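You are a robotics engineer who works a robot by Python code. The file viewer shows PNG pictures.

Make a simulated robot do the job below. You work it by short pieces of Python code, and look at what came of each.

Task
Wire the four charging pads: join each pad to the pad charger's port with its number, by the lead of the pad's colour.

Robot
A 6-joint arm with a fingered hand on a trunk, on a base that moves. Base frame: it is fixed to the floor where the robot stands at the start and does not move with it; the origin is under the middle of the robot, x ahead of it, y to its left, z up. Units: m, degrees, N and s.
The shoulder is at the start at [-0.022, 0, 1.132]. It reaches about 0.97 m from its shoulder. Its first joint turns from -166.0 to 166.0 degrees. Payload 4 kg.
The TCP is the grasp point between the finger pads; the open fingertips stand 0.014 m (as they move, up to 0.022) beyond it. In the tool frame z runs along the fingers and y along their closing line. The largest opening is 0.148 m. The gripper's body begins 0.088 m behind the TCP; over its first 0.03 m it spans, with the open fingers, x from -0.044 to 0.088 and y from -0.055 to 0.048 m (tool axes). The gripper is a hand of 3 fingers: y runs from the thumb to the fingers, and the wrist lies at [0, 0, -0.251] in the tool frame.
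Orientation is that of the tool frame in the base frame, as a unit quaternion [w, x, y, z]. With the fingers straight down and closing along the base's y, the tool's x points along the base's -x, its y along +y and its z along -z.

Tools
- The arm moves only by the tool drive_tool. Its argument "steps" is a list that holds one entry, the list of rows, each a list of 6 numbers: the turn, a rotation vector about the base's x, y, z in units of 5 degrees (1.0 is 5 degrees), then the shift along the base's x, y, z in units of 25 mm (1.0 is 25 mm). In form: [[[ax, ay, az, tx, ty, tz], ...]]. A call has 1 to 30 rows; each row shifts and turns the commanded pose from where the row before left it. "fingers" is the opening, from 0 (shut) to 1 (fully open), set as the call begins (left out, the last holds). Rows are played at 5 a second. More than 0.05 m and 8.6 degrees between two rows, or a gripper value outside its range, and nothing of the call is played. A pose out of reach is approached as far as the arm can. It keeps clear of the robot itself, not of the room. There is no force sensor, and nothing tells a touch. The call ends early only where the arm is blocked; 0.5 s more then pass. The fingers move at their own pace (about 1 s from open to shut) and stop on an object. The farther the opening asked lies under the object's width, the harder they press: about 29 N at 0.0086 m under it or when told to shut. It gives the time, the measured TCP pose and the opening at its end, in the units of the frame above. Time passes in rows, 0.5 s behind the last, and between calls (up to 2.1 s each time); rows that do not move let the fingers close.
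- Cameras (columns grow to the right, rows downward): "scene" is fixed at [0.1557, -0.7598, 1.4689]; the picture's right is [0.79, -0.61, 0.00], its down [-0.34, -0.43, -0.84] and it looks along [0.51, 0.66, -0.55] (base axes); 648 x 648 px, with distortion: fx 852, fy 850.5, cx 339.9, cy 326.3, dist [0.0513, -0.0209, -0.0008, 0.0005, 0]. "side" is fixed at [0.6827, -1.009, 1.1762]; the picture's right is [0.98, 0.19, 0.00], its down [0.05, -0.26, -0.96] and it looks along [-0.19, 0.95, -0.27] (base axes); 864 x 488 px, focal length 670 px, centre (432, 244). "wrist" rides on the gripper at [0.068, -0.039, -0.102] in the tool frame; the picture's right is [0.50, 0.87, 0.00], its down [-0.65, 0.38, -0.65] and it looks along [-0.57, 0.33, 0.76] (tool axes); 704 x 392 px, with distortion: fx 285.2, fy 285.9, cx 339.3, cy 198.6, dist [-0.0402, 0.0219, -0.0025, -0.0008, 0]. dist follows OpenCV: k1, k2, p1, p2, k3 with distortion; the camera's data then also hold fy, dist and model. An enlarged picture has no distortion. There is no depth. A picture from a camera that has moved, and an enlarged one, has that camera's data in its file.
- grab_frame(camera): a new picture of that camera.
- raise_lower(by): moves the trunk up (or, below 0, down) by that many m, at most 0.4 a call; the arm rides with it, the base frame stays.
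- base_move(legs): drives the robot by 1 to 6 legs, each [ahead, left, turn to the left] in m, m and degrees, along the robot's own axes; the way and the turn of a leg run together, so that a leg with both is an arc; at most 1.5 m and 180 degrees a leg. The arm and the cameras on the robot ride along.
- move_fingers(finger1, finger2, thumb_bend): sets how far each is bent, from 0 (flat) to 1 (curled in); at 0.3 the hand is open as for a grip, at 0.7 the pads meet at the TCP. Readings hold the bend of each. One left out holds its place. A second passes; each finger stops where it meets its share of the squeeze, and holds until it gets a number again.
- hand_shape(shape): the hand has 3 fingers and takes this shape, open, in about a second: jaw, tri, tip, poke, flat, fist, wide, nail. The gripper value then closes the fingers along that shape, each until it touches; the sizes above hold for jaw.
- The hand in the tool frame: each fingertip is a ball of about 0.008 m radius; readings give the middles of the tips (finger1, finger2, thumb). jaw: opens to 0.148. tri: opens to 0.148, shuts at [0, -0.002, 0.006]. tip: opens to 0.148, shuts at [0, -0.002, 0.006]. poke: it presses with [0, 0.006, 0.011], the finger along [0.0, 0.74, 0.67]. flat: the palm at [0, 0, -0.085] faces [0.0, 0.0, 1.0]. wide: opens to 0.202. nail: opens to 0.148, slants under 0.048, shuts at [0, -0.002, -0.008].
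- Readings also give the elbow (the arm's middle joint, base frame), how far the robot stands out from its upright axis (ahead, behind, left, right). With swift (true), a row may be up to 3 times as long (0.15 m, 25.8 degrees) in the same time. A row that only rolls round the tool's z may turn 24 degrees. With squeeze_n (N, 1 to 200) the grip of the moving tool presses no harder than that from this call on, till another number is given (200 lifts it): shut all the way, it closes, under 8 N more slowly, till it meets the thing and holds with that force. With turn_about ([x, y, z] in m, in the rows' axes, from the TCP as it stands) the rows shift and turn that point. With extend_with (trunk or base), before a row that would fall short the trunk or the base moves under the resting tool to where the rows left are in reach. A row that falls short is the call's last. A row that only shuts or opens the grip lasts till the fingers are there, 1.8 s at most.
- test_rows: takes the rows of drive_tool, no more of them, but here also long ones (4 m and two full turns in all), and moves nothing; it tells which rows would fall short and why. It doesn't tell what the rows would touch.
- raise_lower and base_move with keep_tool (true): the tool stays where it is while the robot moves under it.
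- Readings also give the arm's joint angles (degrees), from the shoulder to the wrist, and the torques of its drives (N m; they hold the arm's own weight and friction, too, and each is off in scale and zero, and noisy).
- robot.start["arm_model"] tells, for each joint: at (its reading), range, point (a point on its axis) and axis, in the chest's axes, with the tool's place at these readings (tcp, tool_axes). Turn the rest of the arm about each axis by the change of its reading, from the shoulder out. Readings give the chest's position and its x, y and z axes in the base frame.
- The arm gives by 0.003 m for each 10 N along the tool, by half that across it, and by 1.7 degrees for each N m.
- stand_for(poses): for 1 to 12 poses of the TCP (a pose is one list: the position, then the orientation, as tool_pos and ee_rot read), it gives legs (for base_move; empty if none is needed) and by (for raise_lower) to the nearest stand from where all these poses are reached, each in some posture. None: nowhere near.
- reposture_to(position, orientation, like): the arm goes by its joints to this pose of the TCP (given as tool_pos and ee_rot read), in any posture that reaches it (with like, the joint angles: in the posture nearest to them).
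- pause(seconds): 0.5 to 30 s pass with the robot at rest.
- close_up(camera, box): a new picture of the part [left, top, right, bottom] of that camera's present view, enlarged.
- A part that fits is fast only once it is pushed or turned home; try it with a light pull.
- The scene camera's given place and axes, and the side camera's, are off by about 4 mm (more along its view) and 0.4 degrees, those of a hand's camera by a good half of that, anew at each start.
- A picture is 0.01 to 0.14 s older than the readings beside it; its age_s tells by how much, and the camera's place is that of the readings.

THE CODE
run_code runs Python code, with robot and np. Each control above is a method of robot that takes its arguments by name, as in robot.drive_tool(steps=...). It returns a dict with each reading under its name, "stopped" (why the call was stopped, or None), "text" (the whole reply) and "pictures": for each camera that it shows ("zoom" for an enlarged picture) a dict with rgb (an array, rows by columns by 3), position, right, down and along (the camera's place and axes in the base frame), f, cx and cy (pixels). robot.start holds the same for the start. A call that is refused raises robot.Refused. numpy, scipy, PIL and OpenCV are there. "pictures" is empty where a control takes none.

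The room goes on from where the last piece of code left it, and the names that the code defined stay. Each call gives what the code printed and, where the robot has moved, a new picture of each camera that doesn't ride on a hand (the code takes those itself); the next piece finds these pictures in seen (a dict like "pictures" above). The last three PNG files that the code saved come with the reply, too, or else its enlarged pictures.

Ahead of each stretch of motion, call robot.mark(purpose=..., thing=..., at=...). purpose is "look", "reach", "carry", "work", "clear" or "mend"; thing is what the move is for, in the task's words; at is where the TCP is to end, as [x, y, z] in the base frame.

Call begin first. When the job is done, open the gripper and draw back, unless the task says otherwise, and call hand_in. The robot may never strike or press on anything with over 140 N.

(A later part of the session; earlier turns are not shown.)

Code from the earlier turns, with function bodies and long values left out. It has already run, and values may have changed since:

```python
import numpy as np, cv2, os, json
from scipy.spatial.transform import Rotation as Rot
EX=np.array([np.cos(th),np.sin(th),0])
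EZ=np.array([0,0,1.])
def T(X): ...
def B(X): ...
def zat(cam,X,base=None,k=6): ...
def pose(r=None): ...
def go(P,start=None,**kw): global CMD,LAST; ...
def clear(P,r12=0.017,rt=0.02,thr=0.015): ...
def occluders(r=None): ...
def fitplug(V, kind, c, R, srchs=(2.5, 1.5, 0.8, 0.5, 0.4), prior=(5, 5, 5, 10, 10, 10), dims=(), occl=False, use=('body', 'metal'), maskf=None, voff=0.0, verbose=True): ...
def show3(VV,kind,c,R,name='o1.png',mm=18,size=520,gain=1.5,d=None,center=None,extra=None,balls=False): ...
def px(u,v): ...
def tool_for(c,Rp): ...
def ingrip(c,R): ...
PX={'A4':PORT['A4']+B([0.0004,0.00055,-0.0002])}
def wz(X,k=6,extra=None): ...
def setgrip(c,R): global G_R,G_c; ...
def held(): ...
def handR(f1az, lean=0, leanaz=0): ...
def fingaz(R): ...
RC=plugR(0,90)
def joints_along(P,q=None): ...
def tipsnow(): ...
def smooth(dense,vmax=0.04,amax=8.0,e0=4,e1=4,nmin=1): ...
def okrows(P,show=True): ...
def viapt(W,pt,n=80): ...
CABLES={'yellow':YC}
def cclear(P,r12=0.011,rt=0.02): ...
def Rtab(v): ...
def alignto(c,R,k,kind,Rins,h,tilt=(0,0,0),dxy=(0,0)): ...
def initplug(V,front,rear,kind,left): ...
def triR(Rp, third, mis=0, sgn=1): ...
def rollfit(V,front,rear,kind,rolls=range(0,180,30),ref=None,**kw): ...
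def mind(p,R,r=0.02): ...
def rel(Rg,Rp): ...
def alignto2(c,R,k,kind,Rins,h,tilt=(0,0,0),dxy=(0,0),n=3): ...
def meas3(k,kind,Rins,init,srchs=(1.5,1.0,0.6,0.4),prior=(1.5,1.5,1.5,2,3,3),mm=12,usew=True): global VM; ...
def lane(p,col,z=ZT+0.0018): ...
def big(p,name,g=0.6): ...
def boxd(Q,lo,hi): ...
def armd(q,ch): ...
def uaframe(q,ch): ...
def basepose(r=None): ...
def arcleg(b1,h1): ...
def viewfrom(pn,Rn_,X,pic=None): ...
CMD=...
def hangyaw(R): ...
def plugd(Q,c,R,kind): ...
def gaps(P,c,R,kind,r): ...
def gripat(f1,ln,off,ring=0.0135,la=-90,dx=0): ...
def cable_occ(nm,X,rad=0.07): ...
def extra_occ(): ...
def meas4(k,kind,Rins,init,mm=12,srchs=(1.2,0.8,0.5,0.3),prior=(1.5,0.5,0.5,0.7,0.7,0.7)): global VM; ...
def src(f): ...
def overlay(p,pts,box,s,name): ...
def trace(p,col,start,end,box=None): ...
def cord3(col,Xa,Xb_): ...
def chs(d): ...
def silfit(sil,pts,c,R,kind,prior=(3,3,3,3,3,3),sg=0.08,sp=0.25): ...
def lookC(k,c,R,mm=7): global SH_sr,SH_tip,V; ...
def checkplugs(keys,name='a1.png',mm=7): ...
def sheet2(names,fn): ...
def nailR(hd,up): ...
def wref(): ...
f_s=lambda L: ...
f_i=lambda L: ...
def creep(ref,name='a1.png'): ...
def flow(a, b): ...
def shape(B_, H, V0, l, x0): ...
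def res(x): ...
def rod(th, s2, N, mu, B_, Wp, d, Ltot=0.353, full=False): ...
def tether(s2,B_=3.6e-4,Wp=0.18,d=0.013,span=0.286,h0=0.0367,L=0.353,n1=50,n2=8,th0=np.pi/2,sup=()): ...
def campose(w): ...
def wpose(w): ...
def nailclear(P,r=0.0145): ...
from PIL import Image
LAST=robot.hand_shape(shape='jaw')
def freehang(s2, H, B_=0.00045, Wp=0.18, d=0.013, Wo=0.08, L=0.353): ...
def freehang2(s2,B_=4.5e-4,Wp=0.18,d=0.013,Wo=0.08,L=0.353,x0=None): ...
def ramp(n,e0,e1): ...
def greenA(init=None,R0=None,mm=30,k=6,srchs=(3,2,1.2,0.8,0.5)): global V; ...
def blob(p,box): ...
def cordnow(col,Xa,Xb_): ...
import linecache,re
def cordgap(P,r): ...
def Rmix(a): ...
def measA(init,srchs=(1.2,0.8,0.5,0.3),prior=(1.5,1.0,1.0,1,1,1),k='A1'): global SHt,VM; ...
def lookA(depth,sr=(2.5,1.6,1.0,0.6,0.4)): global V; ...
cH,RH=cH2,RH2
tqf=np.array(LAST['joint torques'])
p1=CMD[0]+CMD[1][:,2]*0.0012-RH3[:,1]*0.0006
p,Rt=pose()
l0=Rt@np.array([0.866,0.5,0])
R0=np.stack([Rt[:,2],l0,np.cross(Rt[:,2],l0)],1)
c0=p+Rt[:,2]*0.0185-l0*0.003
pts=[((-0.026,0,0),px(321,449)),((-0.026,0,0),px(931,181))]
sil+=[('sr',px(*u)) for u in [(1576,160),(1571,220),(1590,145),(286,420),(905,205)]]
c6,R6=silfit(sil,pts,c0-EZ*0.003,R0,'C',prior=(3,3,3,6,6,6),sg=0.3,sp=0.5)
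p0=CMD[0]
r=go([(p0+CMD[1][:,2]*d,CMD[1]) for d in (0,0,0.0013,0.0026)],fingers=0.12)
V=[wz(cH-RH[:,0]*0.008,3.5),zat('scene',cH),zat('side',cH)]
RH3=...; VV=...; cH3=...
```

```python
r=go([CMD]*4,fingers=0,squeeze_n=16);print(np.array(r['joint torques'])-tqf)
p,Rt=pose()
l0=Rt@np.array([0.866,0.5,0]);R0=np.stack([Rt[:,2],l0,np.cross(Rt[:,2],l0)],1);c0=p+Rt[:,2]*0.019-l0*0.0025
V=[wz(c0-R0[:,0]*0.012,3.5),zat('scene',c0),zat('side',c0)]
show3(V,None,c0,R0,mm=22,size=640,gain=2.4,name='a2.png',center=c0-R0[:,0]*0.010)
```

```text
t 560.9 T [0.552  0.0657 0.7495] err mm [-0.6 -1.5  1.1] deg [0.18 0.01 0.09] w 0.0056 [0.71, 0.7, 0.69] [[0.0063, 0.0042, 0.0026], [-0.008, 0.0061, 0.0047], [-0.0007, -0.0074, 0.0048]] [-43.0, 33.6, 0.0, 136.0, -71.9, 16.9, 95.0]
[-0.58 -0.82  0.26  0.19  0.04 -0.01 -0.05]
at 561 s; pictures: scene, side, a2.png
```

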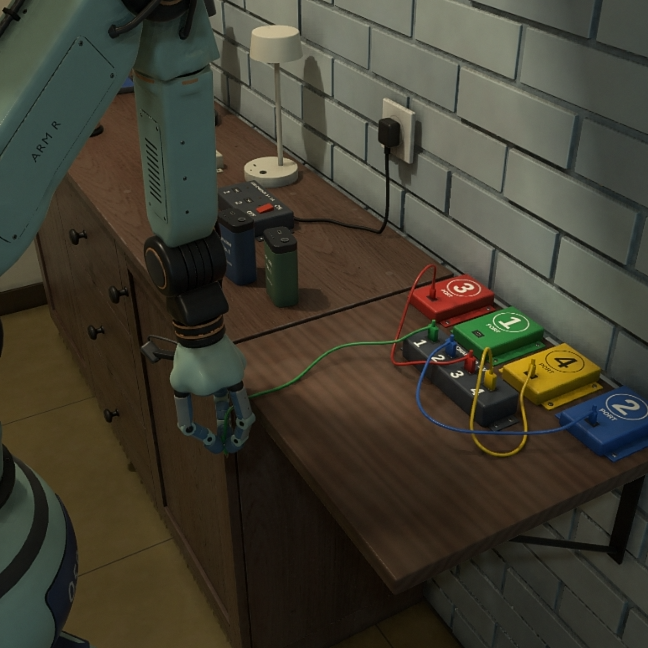

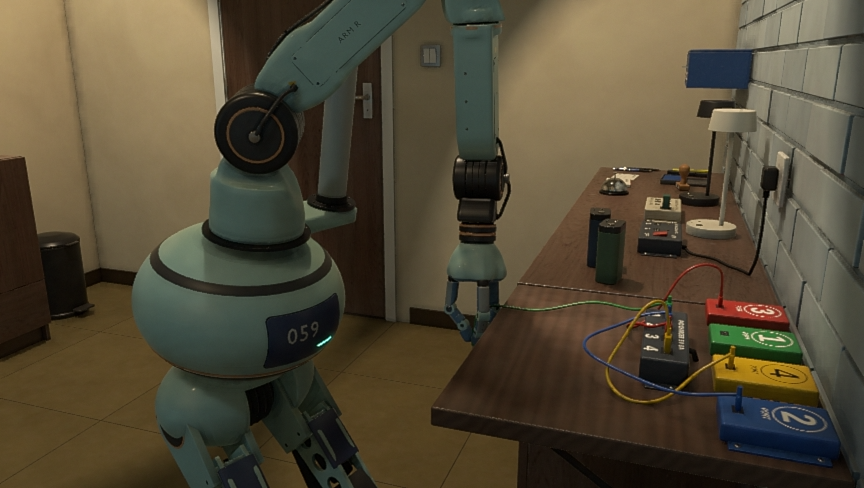

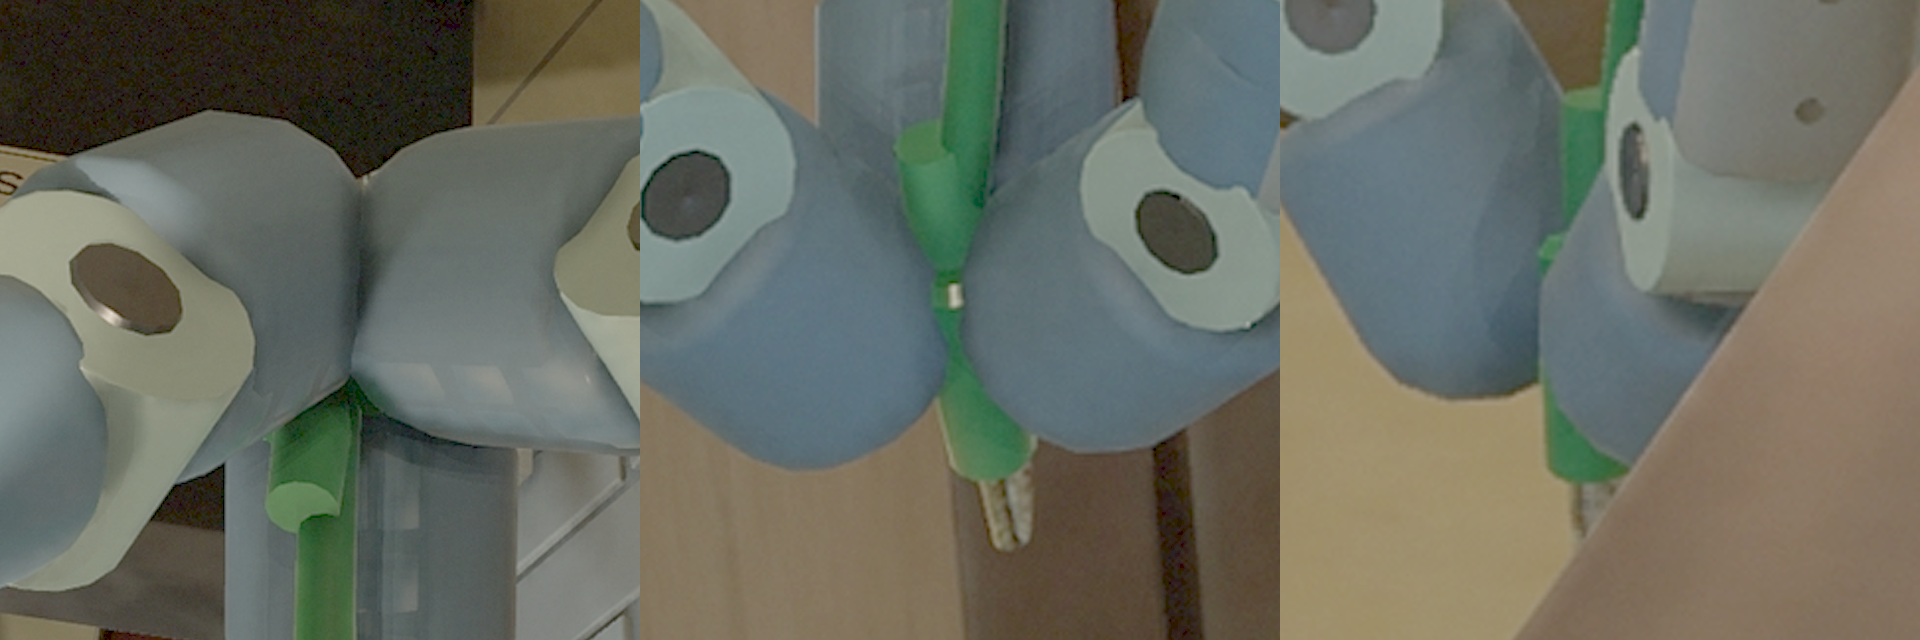

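```python
pts=[((-0.026,0,0),px(304,506)),((-0.026,0,0),px(925,143)),((-0.0162,-0.0052,0),px(948,295))]
sil=[('metal',px(*u)) for u in [(1010,551),(980,490),(991,540),(1033,480),(1031,530),(1572,490),(1574,530)]]
sil+=[('body',px(*u)) for u in [(988,481),(948,450),(937,400),(1036,445),(1542,390),(1547,460),(1575,480),(1610,477),(1539,255),(265,438)]]
sil+=[('sr',px(*u)) for u in [(1563,105),(1561,200),(1585,89),(270,460),(899,170)]]
c6,R6=silfit(sil,pts,c0-EZ*0.001,R0,'C',prior=(3,3,3,6,6,6),sg=0.3,sp=0.5);ingrip(c6,R6);print(rel(Rt,R6),(c6-p)@Rt*1000)
show3(V,'C',c6,R6,mm=22,size=640,gain=2.4,name='a1.png',center=c0-R0[:,0]*0.010)
wC0=wref()
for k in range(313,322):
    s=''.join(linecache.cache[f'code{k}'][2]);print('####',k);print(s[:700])
```

```text
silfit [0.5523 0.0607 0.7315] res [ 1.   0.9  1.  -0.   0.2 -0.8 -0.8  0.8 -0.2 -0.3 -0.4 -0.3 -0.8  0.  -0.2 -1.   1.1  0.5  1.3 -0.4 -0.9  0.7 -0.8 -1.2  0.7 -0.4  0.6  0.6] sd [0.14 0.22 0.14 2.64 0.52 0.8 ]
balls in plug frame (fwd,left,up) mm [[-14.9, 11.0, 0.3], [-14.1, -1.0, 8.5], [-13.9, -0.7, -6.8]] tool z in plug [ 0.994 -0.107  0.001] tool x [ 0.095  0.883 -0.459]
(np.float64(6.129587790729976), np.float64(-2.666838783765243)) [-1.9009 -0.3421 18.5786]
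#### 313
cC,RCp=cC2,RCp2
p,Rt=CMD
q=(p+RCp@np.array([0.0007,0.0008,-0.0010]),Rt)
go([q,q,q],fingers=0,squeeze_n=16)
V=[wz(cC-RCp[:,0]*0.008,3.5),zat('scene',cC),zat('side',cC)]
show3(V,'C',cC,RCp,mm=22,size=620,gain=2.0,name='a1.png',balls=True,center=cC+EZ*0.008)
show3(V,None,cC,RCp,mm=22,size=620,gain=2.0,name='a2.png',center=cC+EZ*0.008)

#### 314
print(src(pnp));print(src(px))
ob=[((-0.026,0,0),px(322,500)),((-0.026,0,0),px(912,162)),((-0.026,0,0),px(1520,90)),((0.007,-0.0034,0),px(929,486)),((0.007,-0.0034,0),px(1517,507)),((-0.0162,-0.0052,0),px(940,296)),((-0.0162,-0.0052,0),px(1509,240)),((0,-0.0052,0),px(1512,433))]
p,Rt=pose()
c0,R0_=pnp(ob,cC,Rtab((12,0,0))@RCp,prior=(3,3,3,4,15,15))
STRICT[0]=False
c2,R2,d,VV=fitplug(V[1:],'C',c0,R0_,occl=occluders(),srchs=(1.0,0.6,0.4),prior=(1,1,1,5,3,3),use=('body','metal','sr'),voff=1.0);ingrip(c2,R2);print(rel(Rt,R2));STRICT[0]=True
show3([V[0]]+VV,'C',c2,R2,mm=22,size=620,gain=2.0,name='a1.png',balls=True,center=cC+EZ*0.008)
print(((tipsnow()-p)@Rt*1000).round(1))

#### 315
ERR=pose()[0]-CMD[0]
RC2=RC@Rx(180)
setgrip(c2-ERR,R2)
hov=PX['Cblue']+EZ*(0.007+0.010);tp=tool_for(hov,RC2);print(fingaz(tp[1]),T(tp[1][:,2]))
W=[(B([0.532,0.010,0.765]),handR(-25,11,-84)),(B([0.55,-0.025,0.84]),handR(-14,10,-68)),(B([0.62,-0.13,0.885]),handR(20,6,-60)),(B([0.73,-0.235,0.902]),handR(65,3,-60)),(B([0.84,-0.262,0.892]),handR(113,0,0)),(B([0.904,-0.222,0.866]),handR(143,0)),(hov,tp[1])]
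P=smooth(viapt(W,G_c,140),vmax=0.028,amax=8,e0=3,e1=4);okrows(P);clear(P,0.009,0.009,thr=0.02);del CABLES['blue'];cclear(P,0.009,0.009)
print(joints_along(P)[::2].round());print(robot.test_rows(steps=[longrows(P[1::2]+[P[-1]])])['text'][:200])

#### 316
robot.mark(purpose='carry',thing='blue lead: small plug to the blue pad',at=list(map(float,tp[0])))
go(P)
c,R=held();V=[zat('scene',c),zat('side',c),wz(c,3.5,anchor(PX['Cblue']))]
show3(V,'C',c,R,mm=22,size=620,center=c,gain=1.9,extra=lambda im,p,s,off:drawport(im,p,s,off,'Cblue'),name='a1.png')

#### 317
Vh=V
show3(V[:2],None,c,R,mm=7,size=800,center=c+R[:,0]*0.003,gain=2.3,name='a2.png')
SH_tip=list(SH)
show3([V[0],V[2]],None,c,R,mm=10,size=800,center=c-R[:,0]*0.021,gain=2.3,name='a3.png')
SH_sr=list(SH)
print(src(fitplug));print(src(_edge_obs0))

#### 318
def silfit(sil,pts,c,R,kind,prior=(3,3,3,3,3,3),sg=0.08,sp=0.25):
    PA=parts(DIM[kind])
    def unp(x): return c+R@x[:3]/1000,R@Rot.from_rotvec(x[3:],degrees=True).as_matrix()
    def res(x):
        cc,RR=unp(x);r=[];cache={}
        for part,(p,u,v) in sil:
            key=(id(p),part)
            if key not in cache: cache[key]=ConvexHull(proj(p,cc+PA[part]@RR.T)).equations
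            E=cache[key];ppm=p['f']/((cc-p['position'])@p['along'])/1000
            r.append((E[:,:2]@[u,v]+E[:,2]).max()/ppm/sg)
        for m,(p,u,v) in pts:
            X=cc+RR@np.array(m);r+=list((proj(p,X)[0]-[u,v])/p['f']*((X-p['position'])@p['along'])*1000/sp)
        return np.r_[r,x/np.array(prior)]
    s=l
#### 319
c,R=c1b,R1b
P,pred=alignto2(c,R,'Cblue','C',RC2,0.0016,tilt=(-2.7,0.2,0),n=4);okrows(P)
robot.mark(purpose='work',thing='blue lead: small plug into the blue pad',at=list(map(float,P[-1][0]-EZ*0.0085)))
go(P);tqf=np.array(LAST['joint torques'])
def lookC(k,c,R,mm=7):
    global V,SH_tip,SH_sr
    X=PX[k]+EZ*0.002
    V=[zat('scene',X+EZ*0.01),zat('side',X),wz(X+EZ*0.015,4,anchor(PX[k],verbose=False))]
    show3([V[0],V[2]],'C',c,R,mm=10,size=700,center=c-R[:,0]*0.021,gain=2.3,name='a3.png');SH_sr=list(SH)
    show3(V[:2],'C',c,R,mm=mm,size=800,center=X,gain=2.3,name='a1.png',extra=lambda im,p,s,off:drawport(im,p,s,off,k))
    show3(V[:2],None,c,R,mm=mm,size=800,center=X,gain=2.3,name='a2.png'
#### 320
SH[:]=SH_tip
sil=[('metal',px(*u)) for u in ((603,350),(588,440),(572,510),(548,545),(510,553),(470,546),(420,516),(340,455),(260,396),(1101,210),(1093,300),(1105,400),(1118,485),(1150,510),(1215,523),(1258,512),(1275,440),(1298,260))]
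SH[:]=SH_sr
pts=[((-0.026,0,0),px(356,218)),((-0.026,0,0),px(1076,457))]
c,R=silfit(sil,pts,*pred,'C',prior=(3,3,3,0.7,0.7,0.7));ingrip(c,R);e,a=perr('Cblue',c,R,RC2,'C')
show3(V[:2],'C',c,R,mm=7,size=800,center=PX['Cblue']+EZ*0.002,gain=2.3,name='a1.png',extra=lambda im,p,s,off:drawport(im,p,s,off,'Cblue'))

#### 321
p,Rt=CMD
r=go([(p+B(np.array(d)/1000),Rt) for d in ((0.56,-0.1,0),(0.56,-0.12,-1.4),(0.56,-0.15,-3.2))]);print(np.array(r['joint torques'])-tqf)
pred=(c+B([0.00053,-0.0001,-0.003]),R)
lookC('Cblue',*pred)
at 561 s; pictures: a1.png
```

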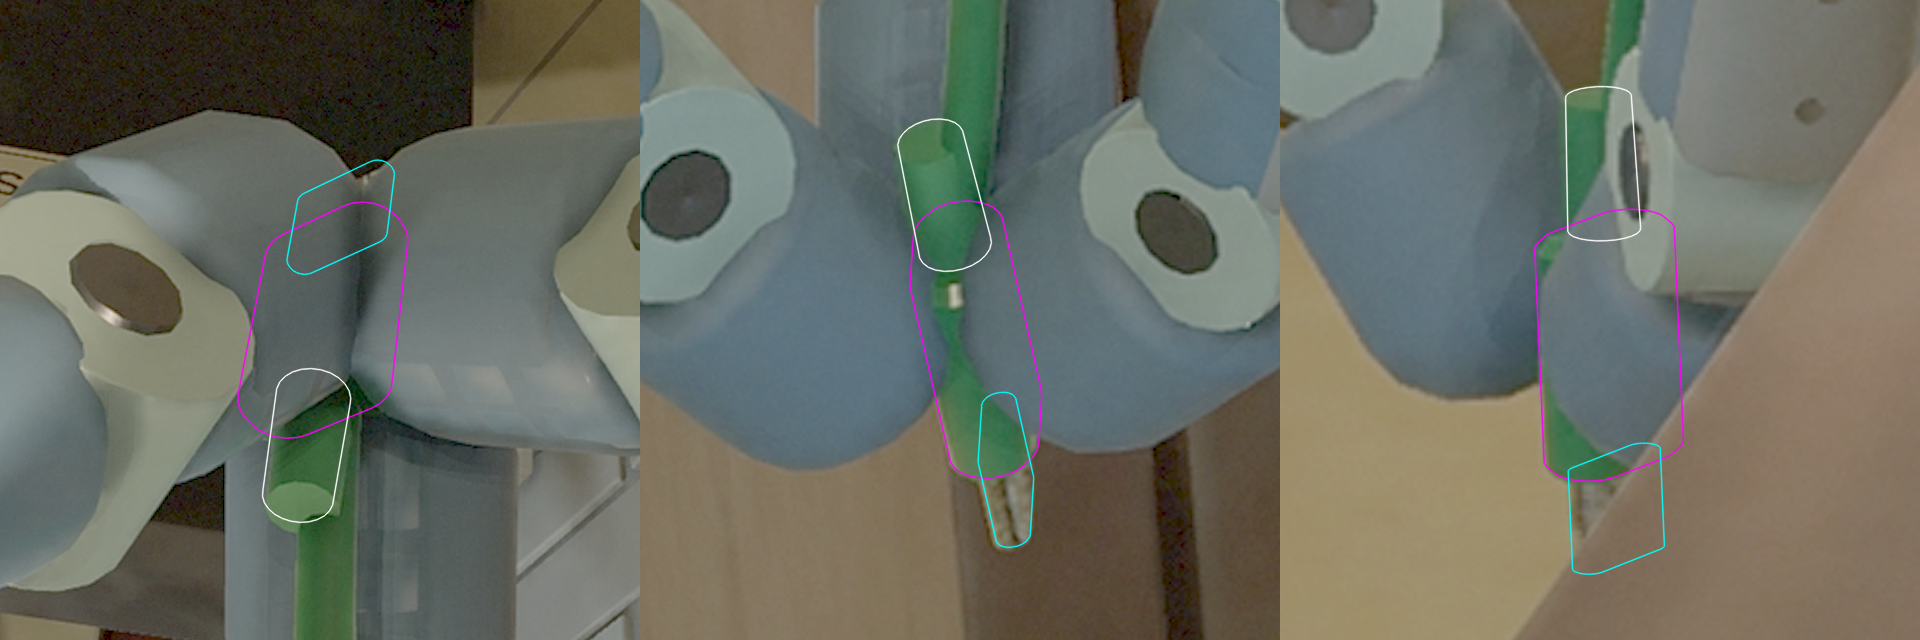

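```python
G_c=(c6-p)@Rt;G_R=Rt.T@R6
G_R=Rot.from_matrix([G_R,G_R,Rt.T@R0]).mean().as_matrix()
CABLES.pop('green',None)
hovC=PX['Cgreen']+EZ*(0.007+0.008);tp=tool_for(hovC,RC);print(fingaz(tp[1]),T(tp[1][:,2]),T(tp[0]))
c_now=CMD[0]+CMD[1]@G_c
W=[(c_now+B([-0.002,0,0.06]),handR(62,10,102)),(B([0.56,0.055,0.865]),handR(68,9,100)),(B([0.66,0.02,0.925]),handR(88,6,95)),(B([0.76,-0.005,0.955]),handR(108,5,90)),(B([0.845,-0.005,0.96]),handR(115,5,90))]
P=smooth(viapt(W,G_c,140),vmax=0.026,amax=7,e0=3,e1=4);okrows(P);clear(P,0.009,0.009,thr=0.02);cclear(P,0.009,0.009)
print(joints_along(P)[::2].round())
```

```text
[88, -32, -152] [ 0.0009 -0.0713 -0.9975] [0.9142 0.0174 0.8554]
21 joints min [-45.   8.  75. -68.  18. -44.   0.] max [-25.  33. 138. -10.  66.  92.   0.] step 11.0 every row is in reach
clear: {'table/f1prox': (8.5, 0), 'table/f1mid': (8.5, 0), 'table/f2prox': (7.2, 0), 'table/f2mid': (7.2, 0)}
cords: {'yellow': (np.float64(108.4), 'thtip', 18), 'red': (np.float64(118.1), 'thtip', 20), 'blue': (np.float64(107.9), 'thtip', 19)}
[[-44.  33. 136. -68.  18.  92.   0.]
 [-44.  27. 137. -56.  20.  79.   0.]
 [-45.  18. 138. -40.  26.  61.   0.]
 [-43.  10. 136. -29.  33.  41.   0.]
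 [-38.   8. 129. -21.  39.  20.   0.]
 [-33.  10. 121. -17.  43.   2.   0.]
 [-29.  13. 111. -13.  49. -15.   0.]
 [-27.  18. 101. -11.  54. -30.   0.]
 [-25.  24.  89. -10.  60. -39.   0.]
 [-25.  29.  79. -10.  64. -43.   0.]
 [-25.  32.  75. -10.  66. -44.   0.]]
at 561 s; pictures: scene, side
```

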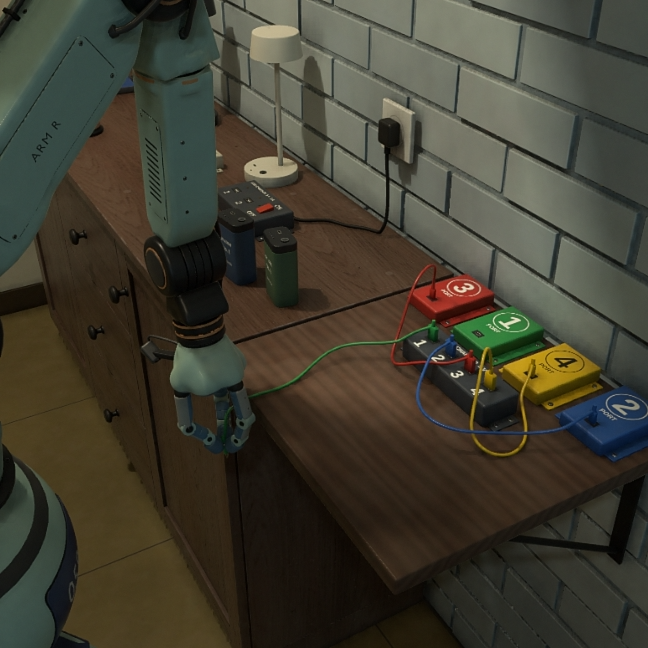

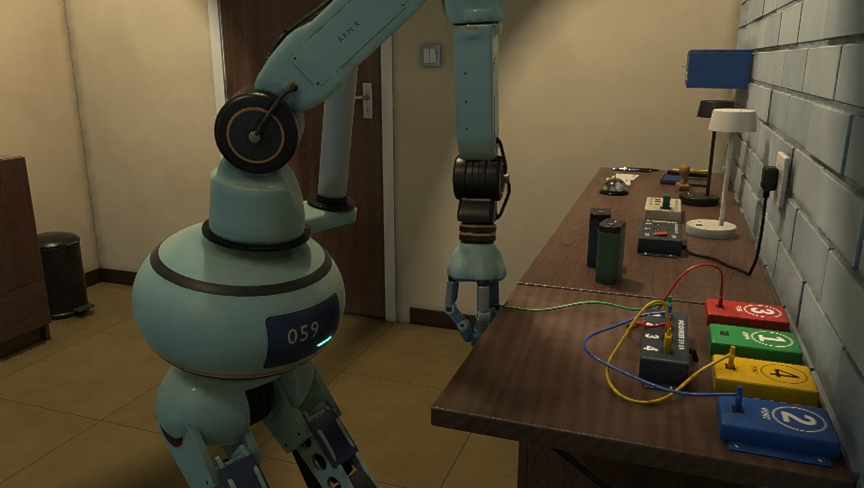

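```python
W=[(c_now+B([-0.002,0,0.06]),handR(62,10,102)),(B([0.56,0.055,0.868]),handR(67,9,100)),(B([0.66,0.022,0.935]),handR(82,7,95)),(B([0.765,0.0,0.965]),handR(95,5,90)),(B([0.865,0.003,0.955]),handR(98,5,90))]
P=smooth(viapt(W,G_c,140),vmax=0.025,amax=7,e0=3,e1=4);okrows(P)
robot.mark(purpose='carry',thing='small plug of the green lead to the green pad',at=[float(x) for x in tp[0]])
go(P)
wC1=wref()
Image.fromarray(np.clip(np.concatenate([wC0['rgb']*2.2,wC1['rgb']*1.4],1),0,255).astype(np.uint8)).save('a1.png')
X=B([0.86,0.06,0.92]);V=[zat('scene',X,k=3),zat('side',X,k=3)]
show3(V,None,X,RC,mm=125,size=800,gain=1.8,name='a2.png',center=X)
```

```text
23 joints min [-45.   8.  68. -68.  18. -27.   0.] max [-26.  36. 138. -10.  68.  92.   0.] step 9.0 every row is in reach
t 565.9 T [0.8653 0.0032 0.9728] err mm [ 1.2 -3.1 -0.6] deg [0.06 0.02 0.29] w 0.0056 [0.72, 0.7, 0.69] [[0.0056, 0.0038, 0.0036], [-0.008, 0.0061, 0.0047], [-0.0007, -0.0074, 0.0048]] [-25.4, 35.5, 0.0, 68.4, -9.7, 68.4, -27.6]
at 566 s; pictures: scene, side, a1.png, a2.png
```

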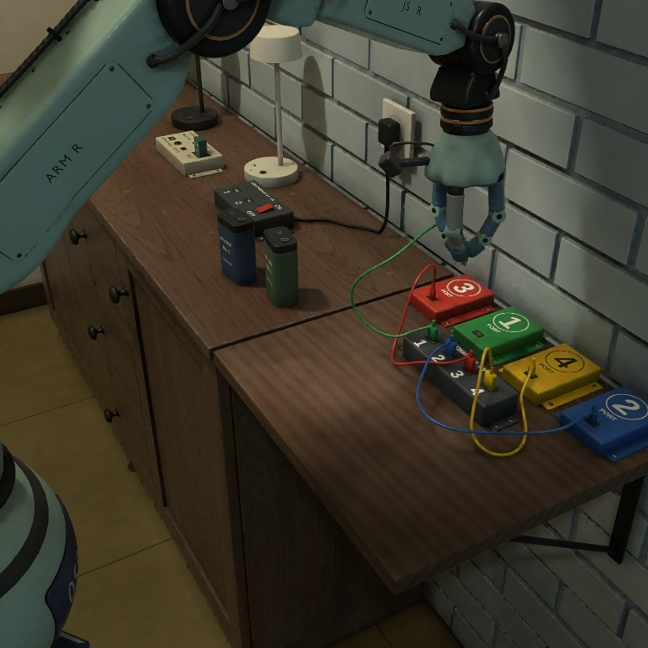

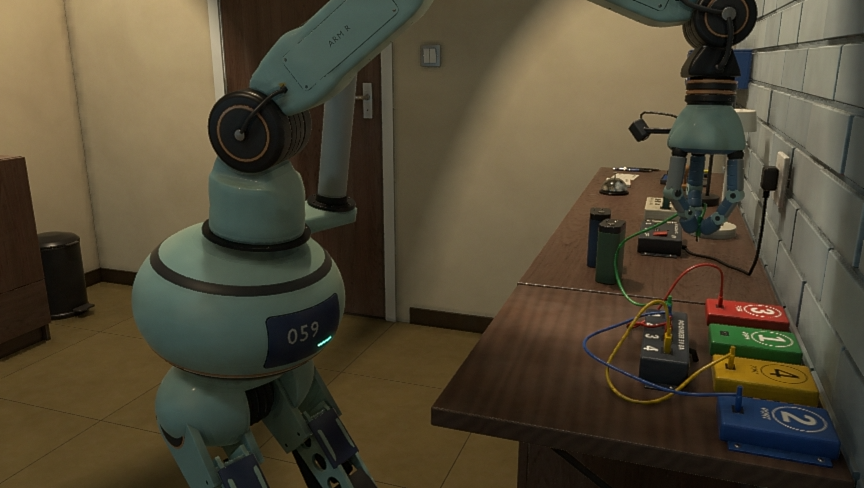

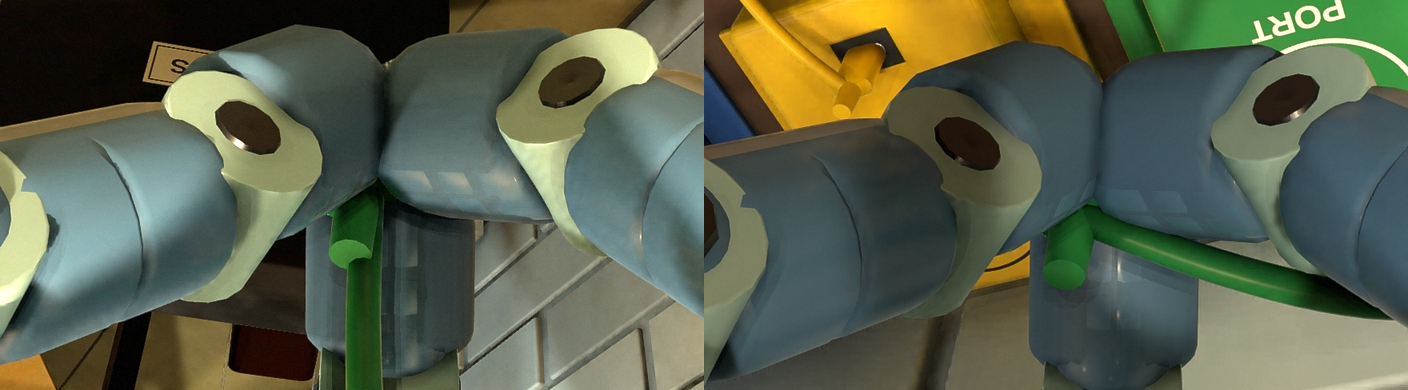

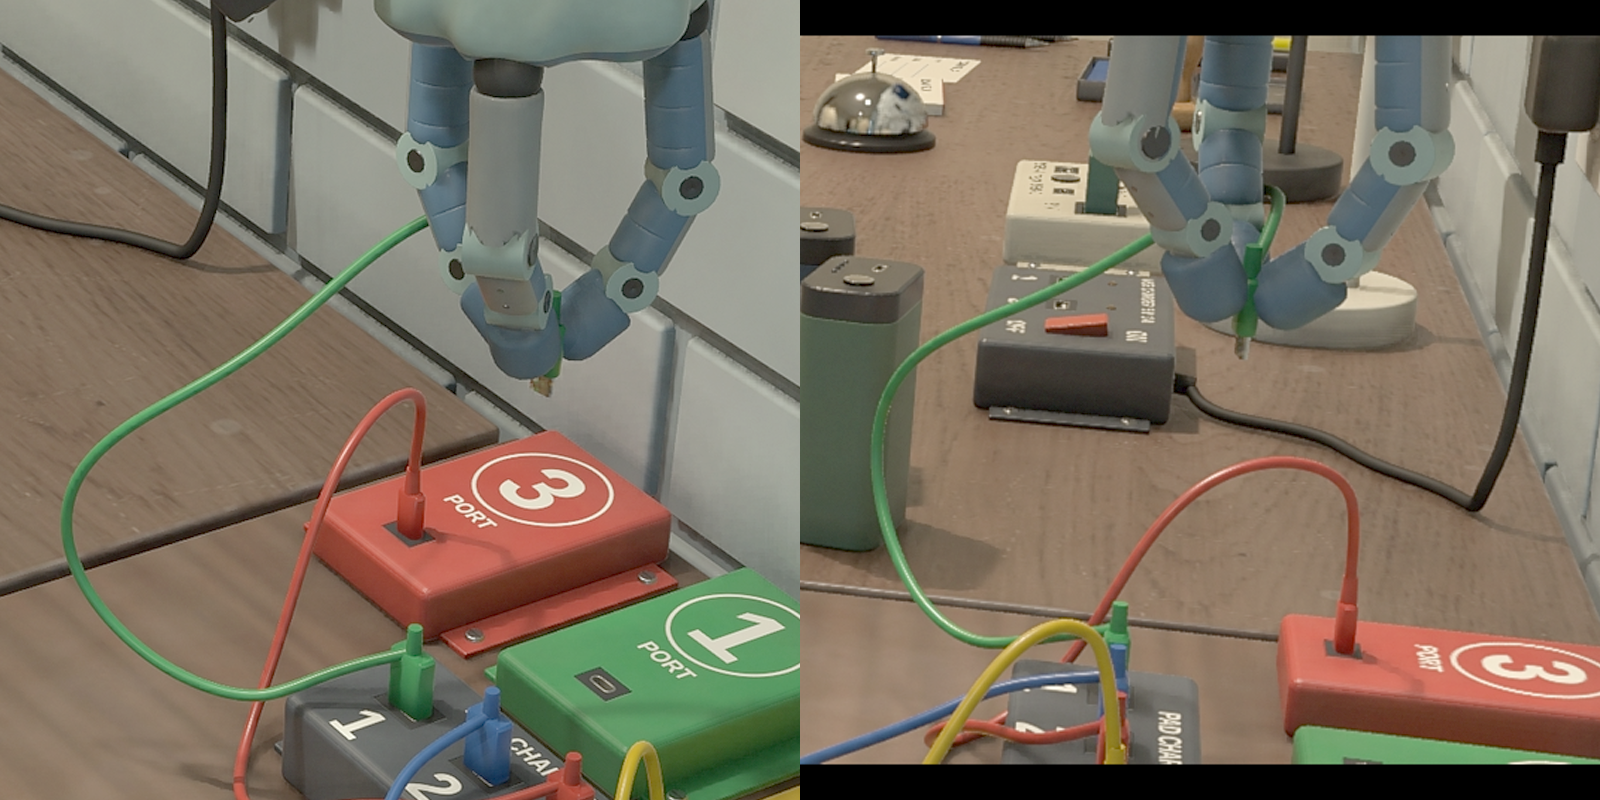

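```python
p,Rt=pose();c0,R0=p+Rt@G_c,Rt@G_R
V=[zat('scene',c0),zat('side',c0),wref()]
show3(V,None,c0,R0,mm=20,size=660,gain=2.2,name='a2.png',center=c0-R0[:,0]*0.009)
c7,R7,d,VV=fitplug(V,'C',c0,R0,occl=occluders(),srchs=(2.5,1.6,1.0,0.6,0.4),prior=(3,3,3,4,4,4),use=('body','metal','sr'),voff=0.7);ingrip(c7,R7);print(rel(Rt,R7),(c7-p)@Rt*1000)
show3(VV,'C',c7,R7,mm=20,size=660,gain=2.2,name='a1.png',center=c0-R0[:,0]*0.009)
```

```text
fit [0.8671 0.0016 0.9569] fwd [-0.021  0.024 -1.   ] left [-0.115  0.993  0.026] n [45, 91, 28] sd [0.28 0.34 0.41 0.37 0.12 0.43] {} voff [-0.19 -0.08  0.24 -1.18]
balls in plug frame (fwd,left,up) mm [[-11.5, 8.5, -1.6], [-11.6, -1.9, 7.5], [-11.5, -2.8, -7.8]] tool z in plug [ 0.994 -0.111  0.008] tool x [ 0.099  0.846 -0.524]
(np.float64(6.409058882749838), np.float64(1.601262404385814)) [-1.2752  1.289  15.9762]
at 566 s; pictures: a2.png, a1.png
```

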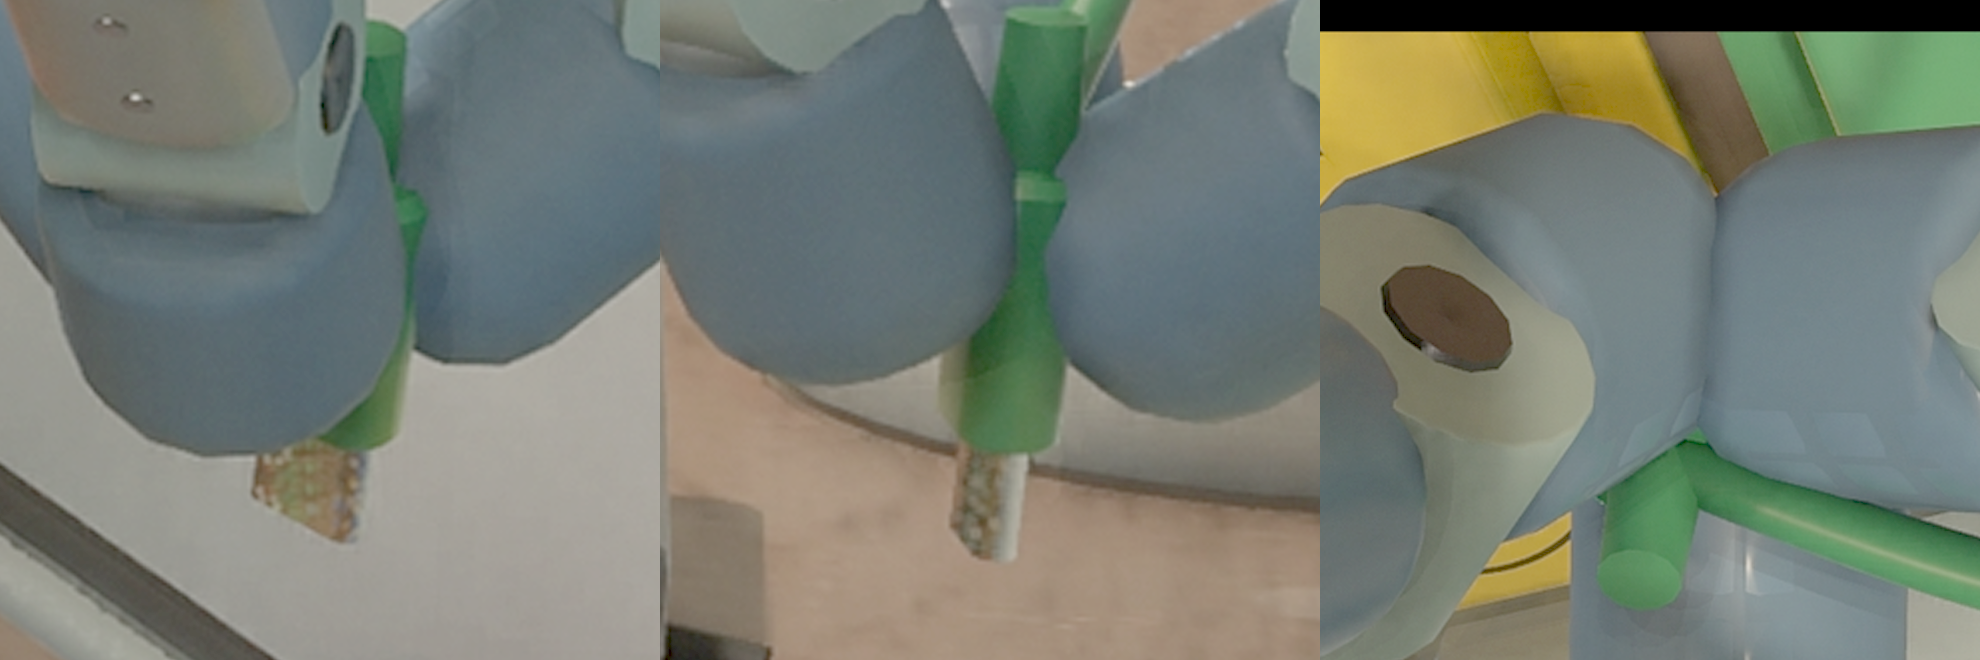

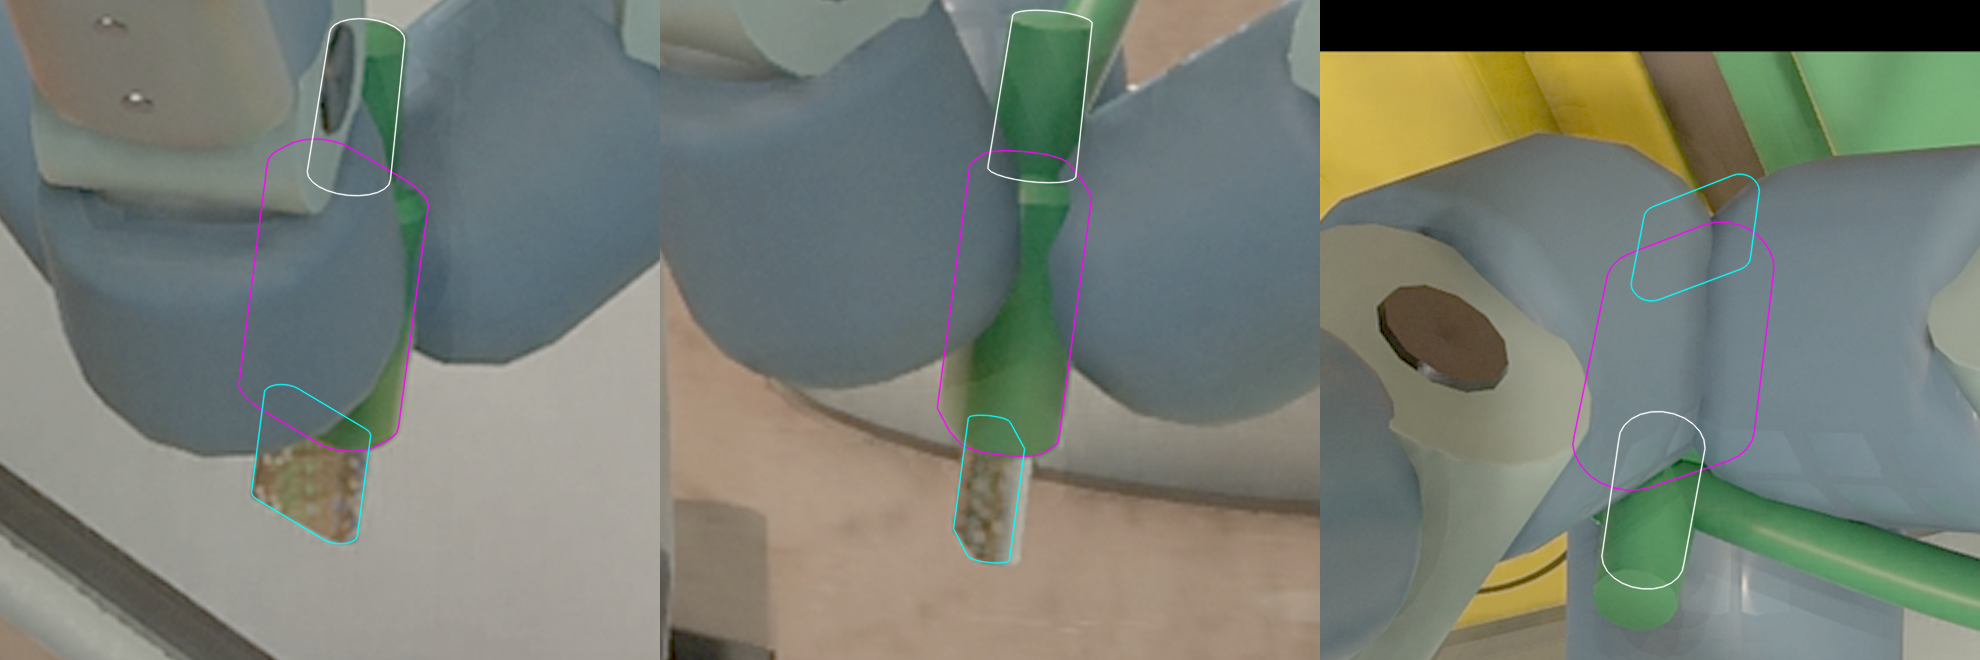

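```python
R7b=Rtab((0,-1.0,0))@R7
setgrip(c7+EX*0.0002,R7b)
Rh=Rtab((-2.5,0,0))@RC
hovC=PX['Cgreen']+EZ*0.0062-Rh[:,0]*0.007;tp=tool_for(hovC,Rh);print(fingaz(tp[1]),T(tp[1][:,2]),T(tp[0]))
Rm=Rot.from_matrix([CMD[1],tp[1],tp[1]]).mean().as_matrix()
W=[(B([0.903,0.010,0.905]),Rm),(hovC+B([-0.001,0,0.02]),tp[1]),(hovC,tp[1])]
P=smooth(viapt(W,G_c,80),vmax=0.016,amax=4,e0=2,e1=5);okrows(P);clear(P,0.009,0.009,thr=0.02);cclear(P,0.009,0.009)
cclear([(tp[0]-EZ*0.0135,tp[1])],0.009,0.009);clear([(tp[0]-EZ*0.0135,tp[1])],0.009,0.009,thr=0.02)
print(joints_along(P)[-1].round())
go(P);tqf=np.array(LAST['joint torques'])
c,R=held();lookC('Cgreen',c,R,mm=11)
```

```text
[91, -28, -149] [-0.0093 -0.1536 -0.9881] [0.9122 0.0206 0.8512]
13 joints min [-27.  36.  54. -14.  66. -27.   0.] max [-26.  54.  68. -10.  70. -17.   0.] step 3.0 every row is in reach
clear: {'Cgreen/f1tip': (13.8, 12), 'Cgreen/f2tip': (15.7, 12), 'Cgreen/thtip': (15.9, 12)}
cords: {'yellow': (np.float64(93.3), 'thprox', 12), 'red': (np.float64(27.1), 'f1prox', 10), 'blue': (np.float64(45.3), 'thprox', 12)}
cords: {'yellow': (np.float64(91.7), 'thprox', 0), 'red': (np.float64(27.9), 'f1prox', 0), 'blue': (np.float64(37.4), 'thprox', 0)}
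clear: {'Cgreen/f1mid': (13.2, 0), 'Cgreen/f1tip': (0.3, 0), 'Cgreen/f2mid': (17.2, 0), 'Cgreen/f2tip': (2.2, 0), 'Cgreen/thmid': (17.6, 0), 'Cgreen/thtip': (2.4, 0)}
[-27.  54.  54. -14.  66. -17.   0.]
t 568.8 T [0.9126 0.0187 0.8513] err mm [ 0.4 -1.9  0.1] deg [0.1  0.06 0.4 ] w 0.0056 [0.72, 0.7, 0.69] [[0.0056, 0.0038, 0.0036], [-0.007, 0.0062, 0.005], [-0.0007, -0.0074, 0.0048]] [-26.7, 53.8, 0.0, 54.2, -14.2, 66.1, -17.2]
at 569 s; pictures: scene, side, a3.png, a1.png, a2.png
```

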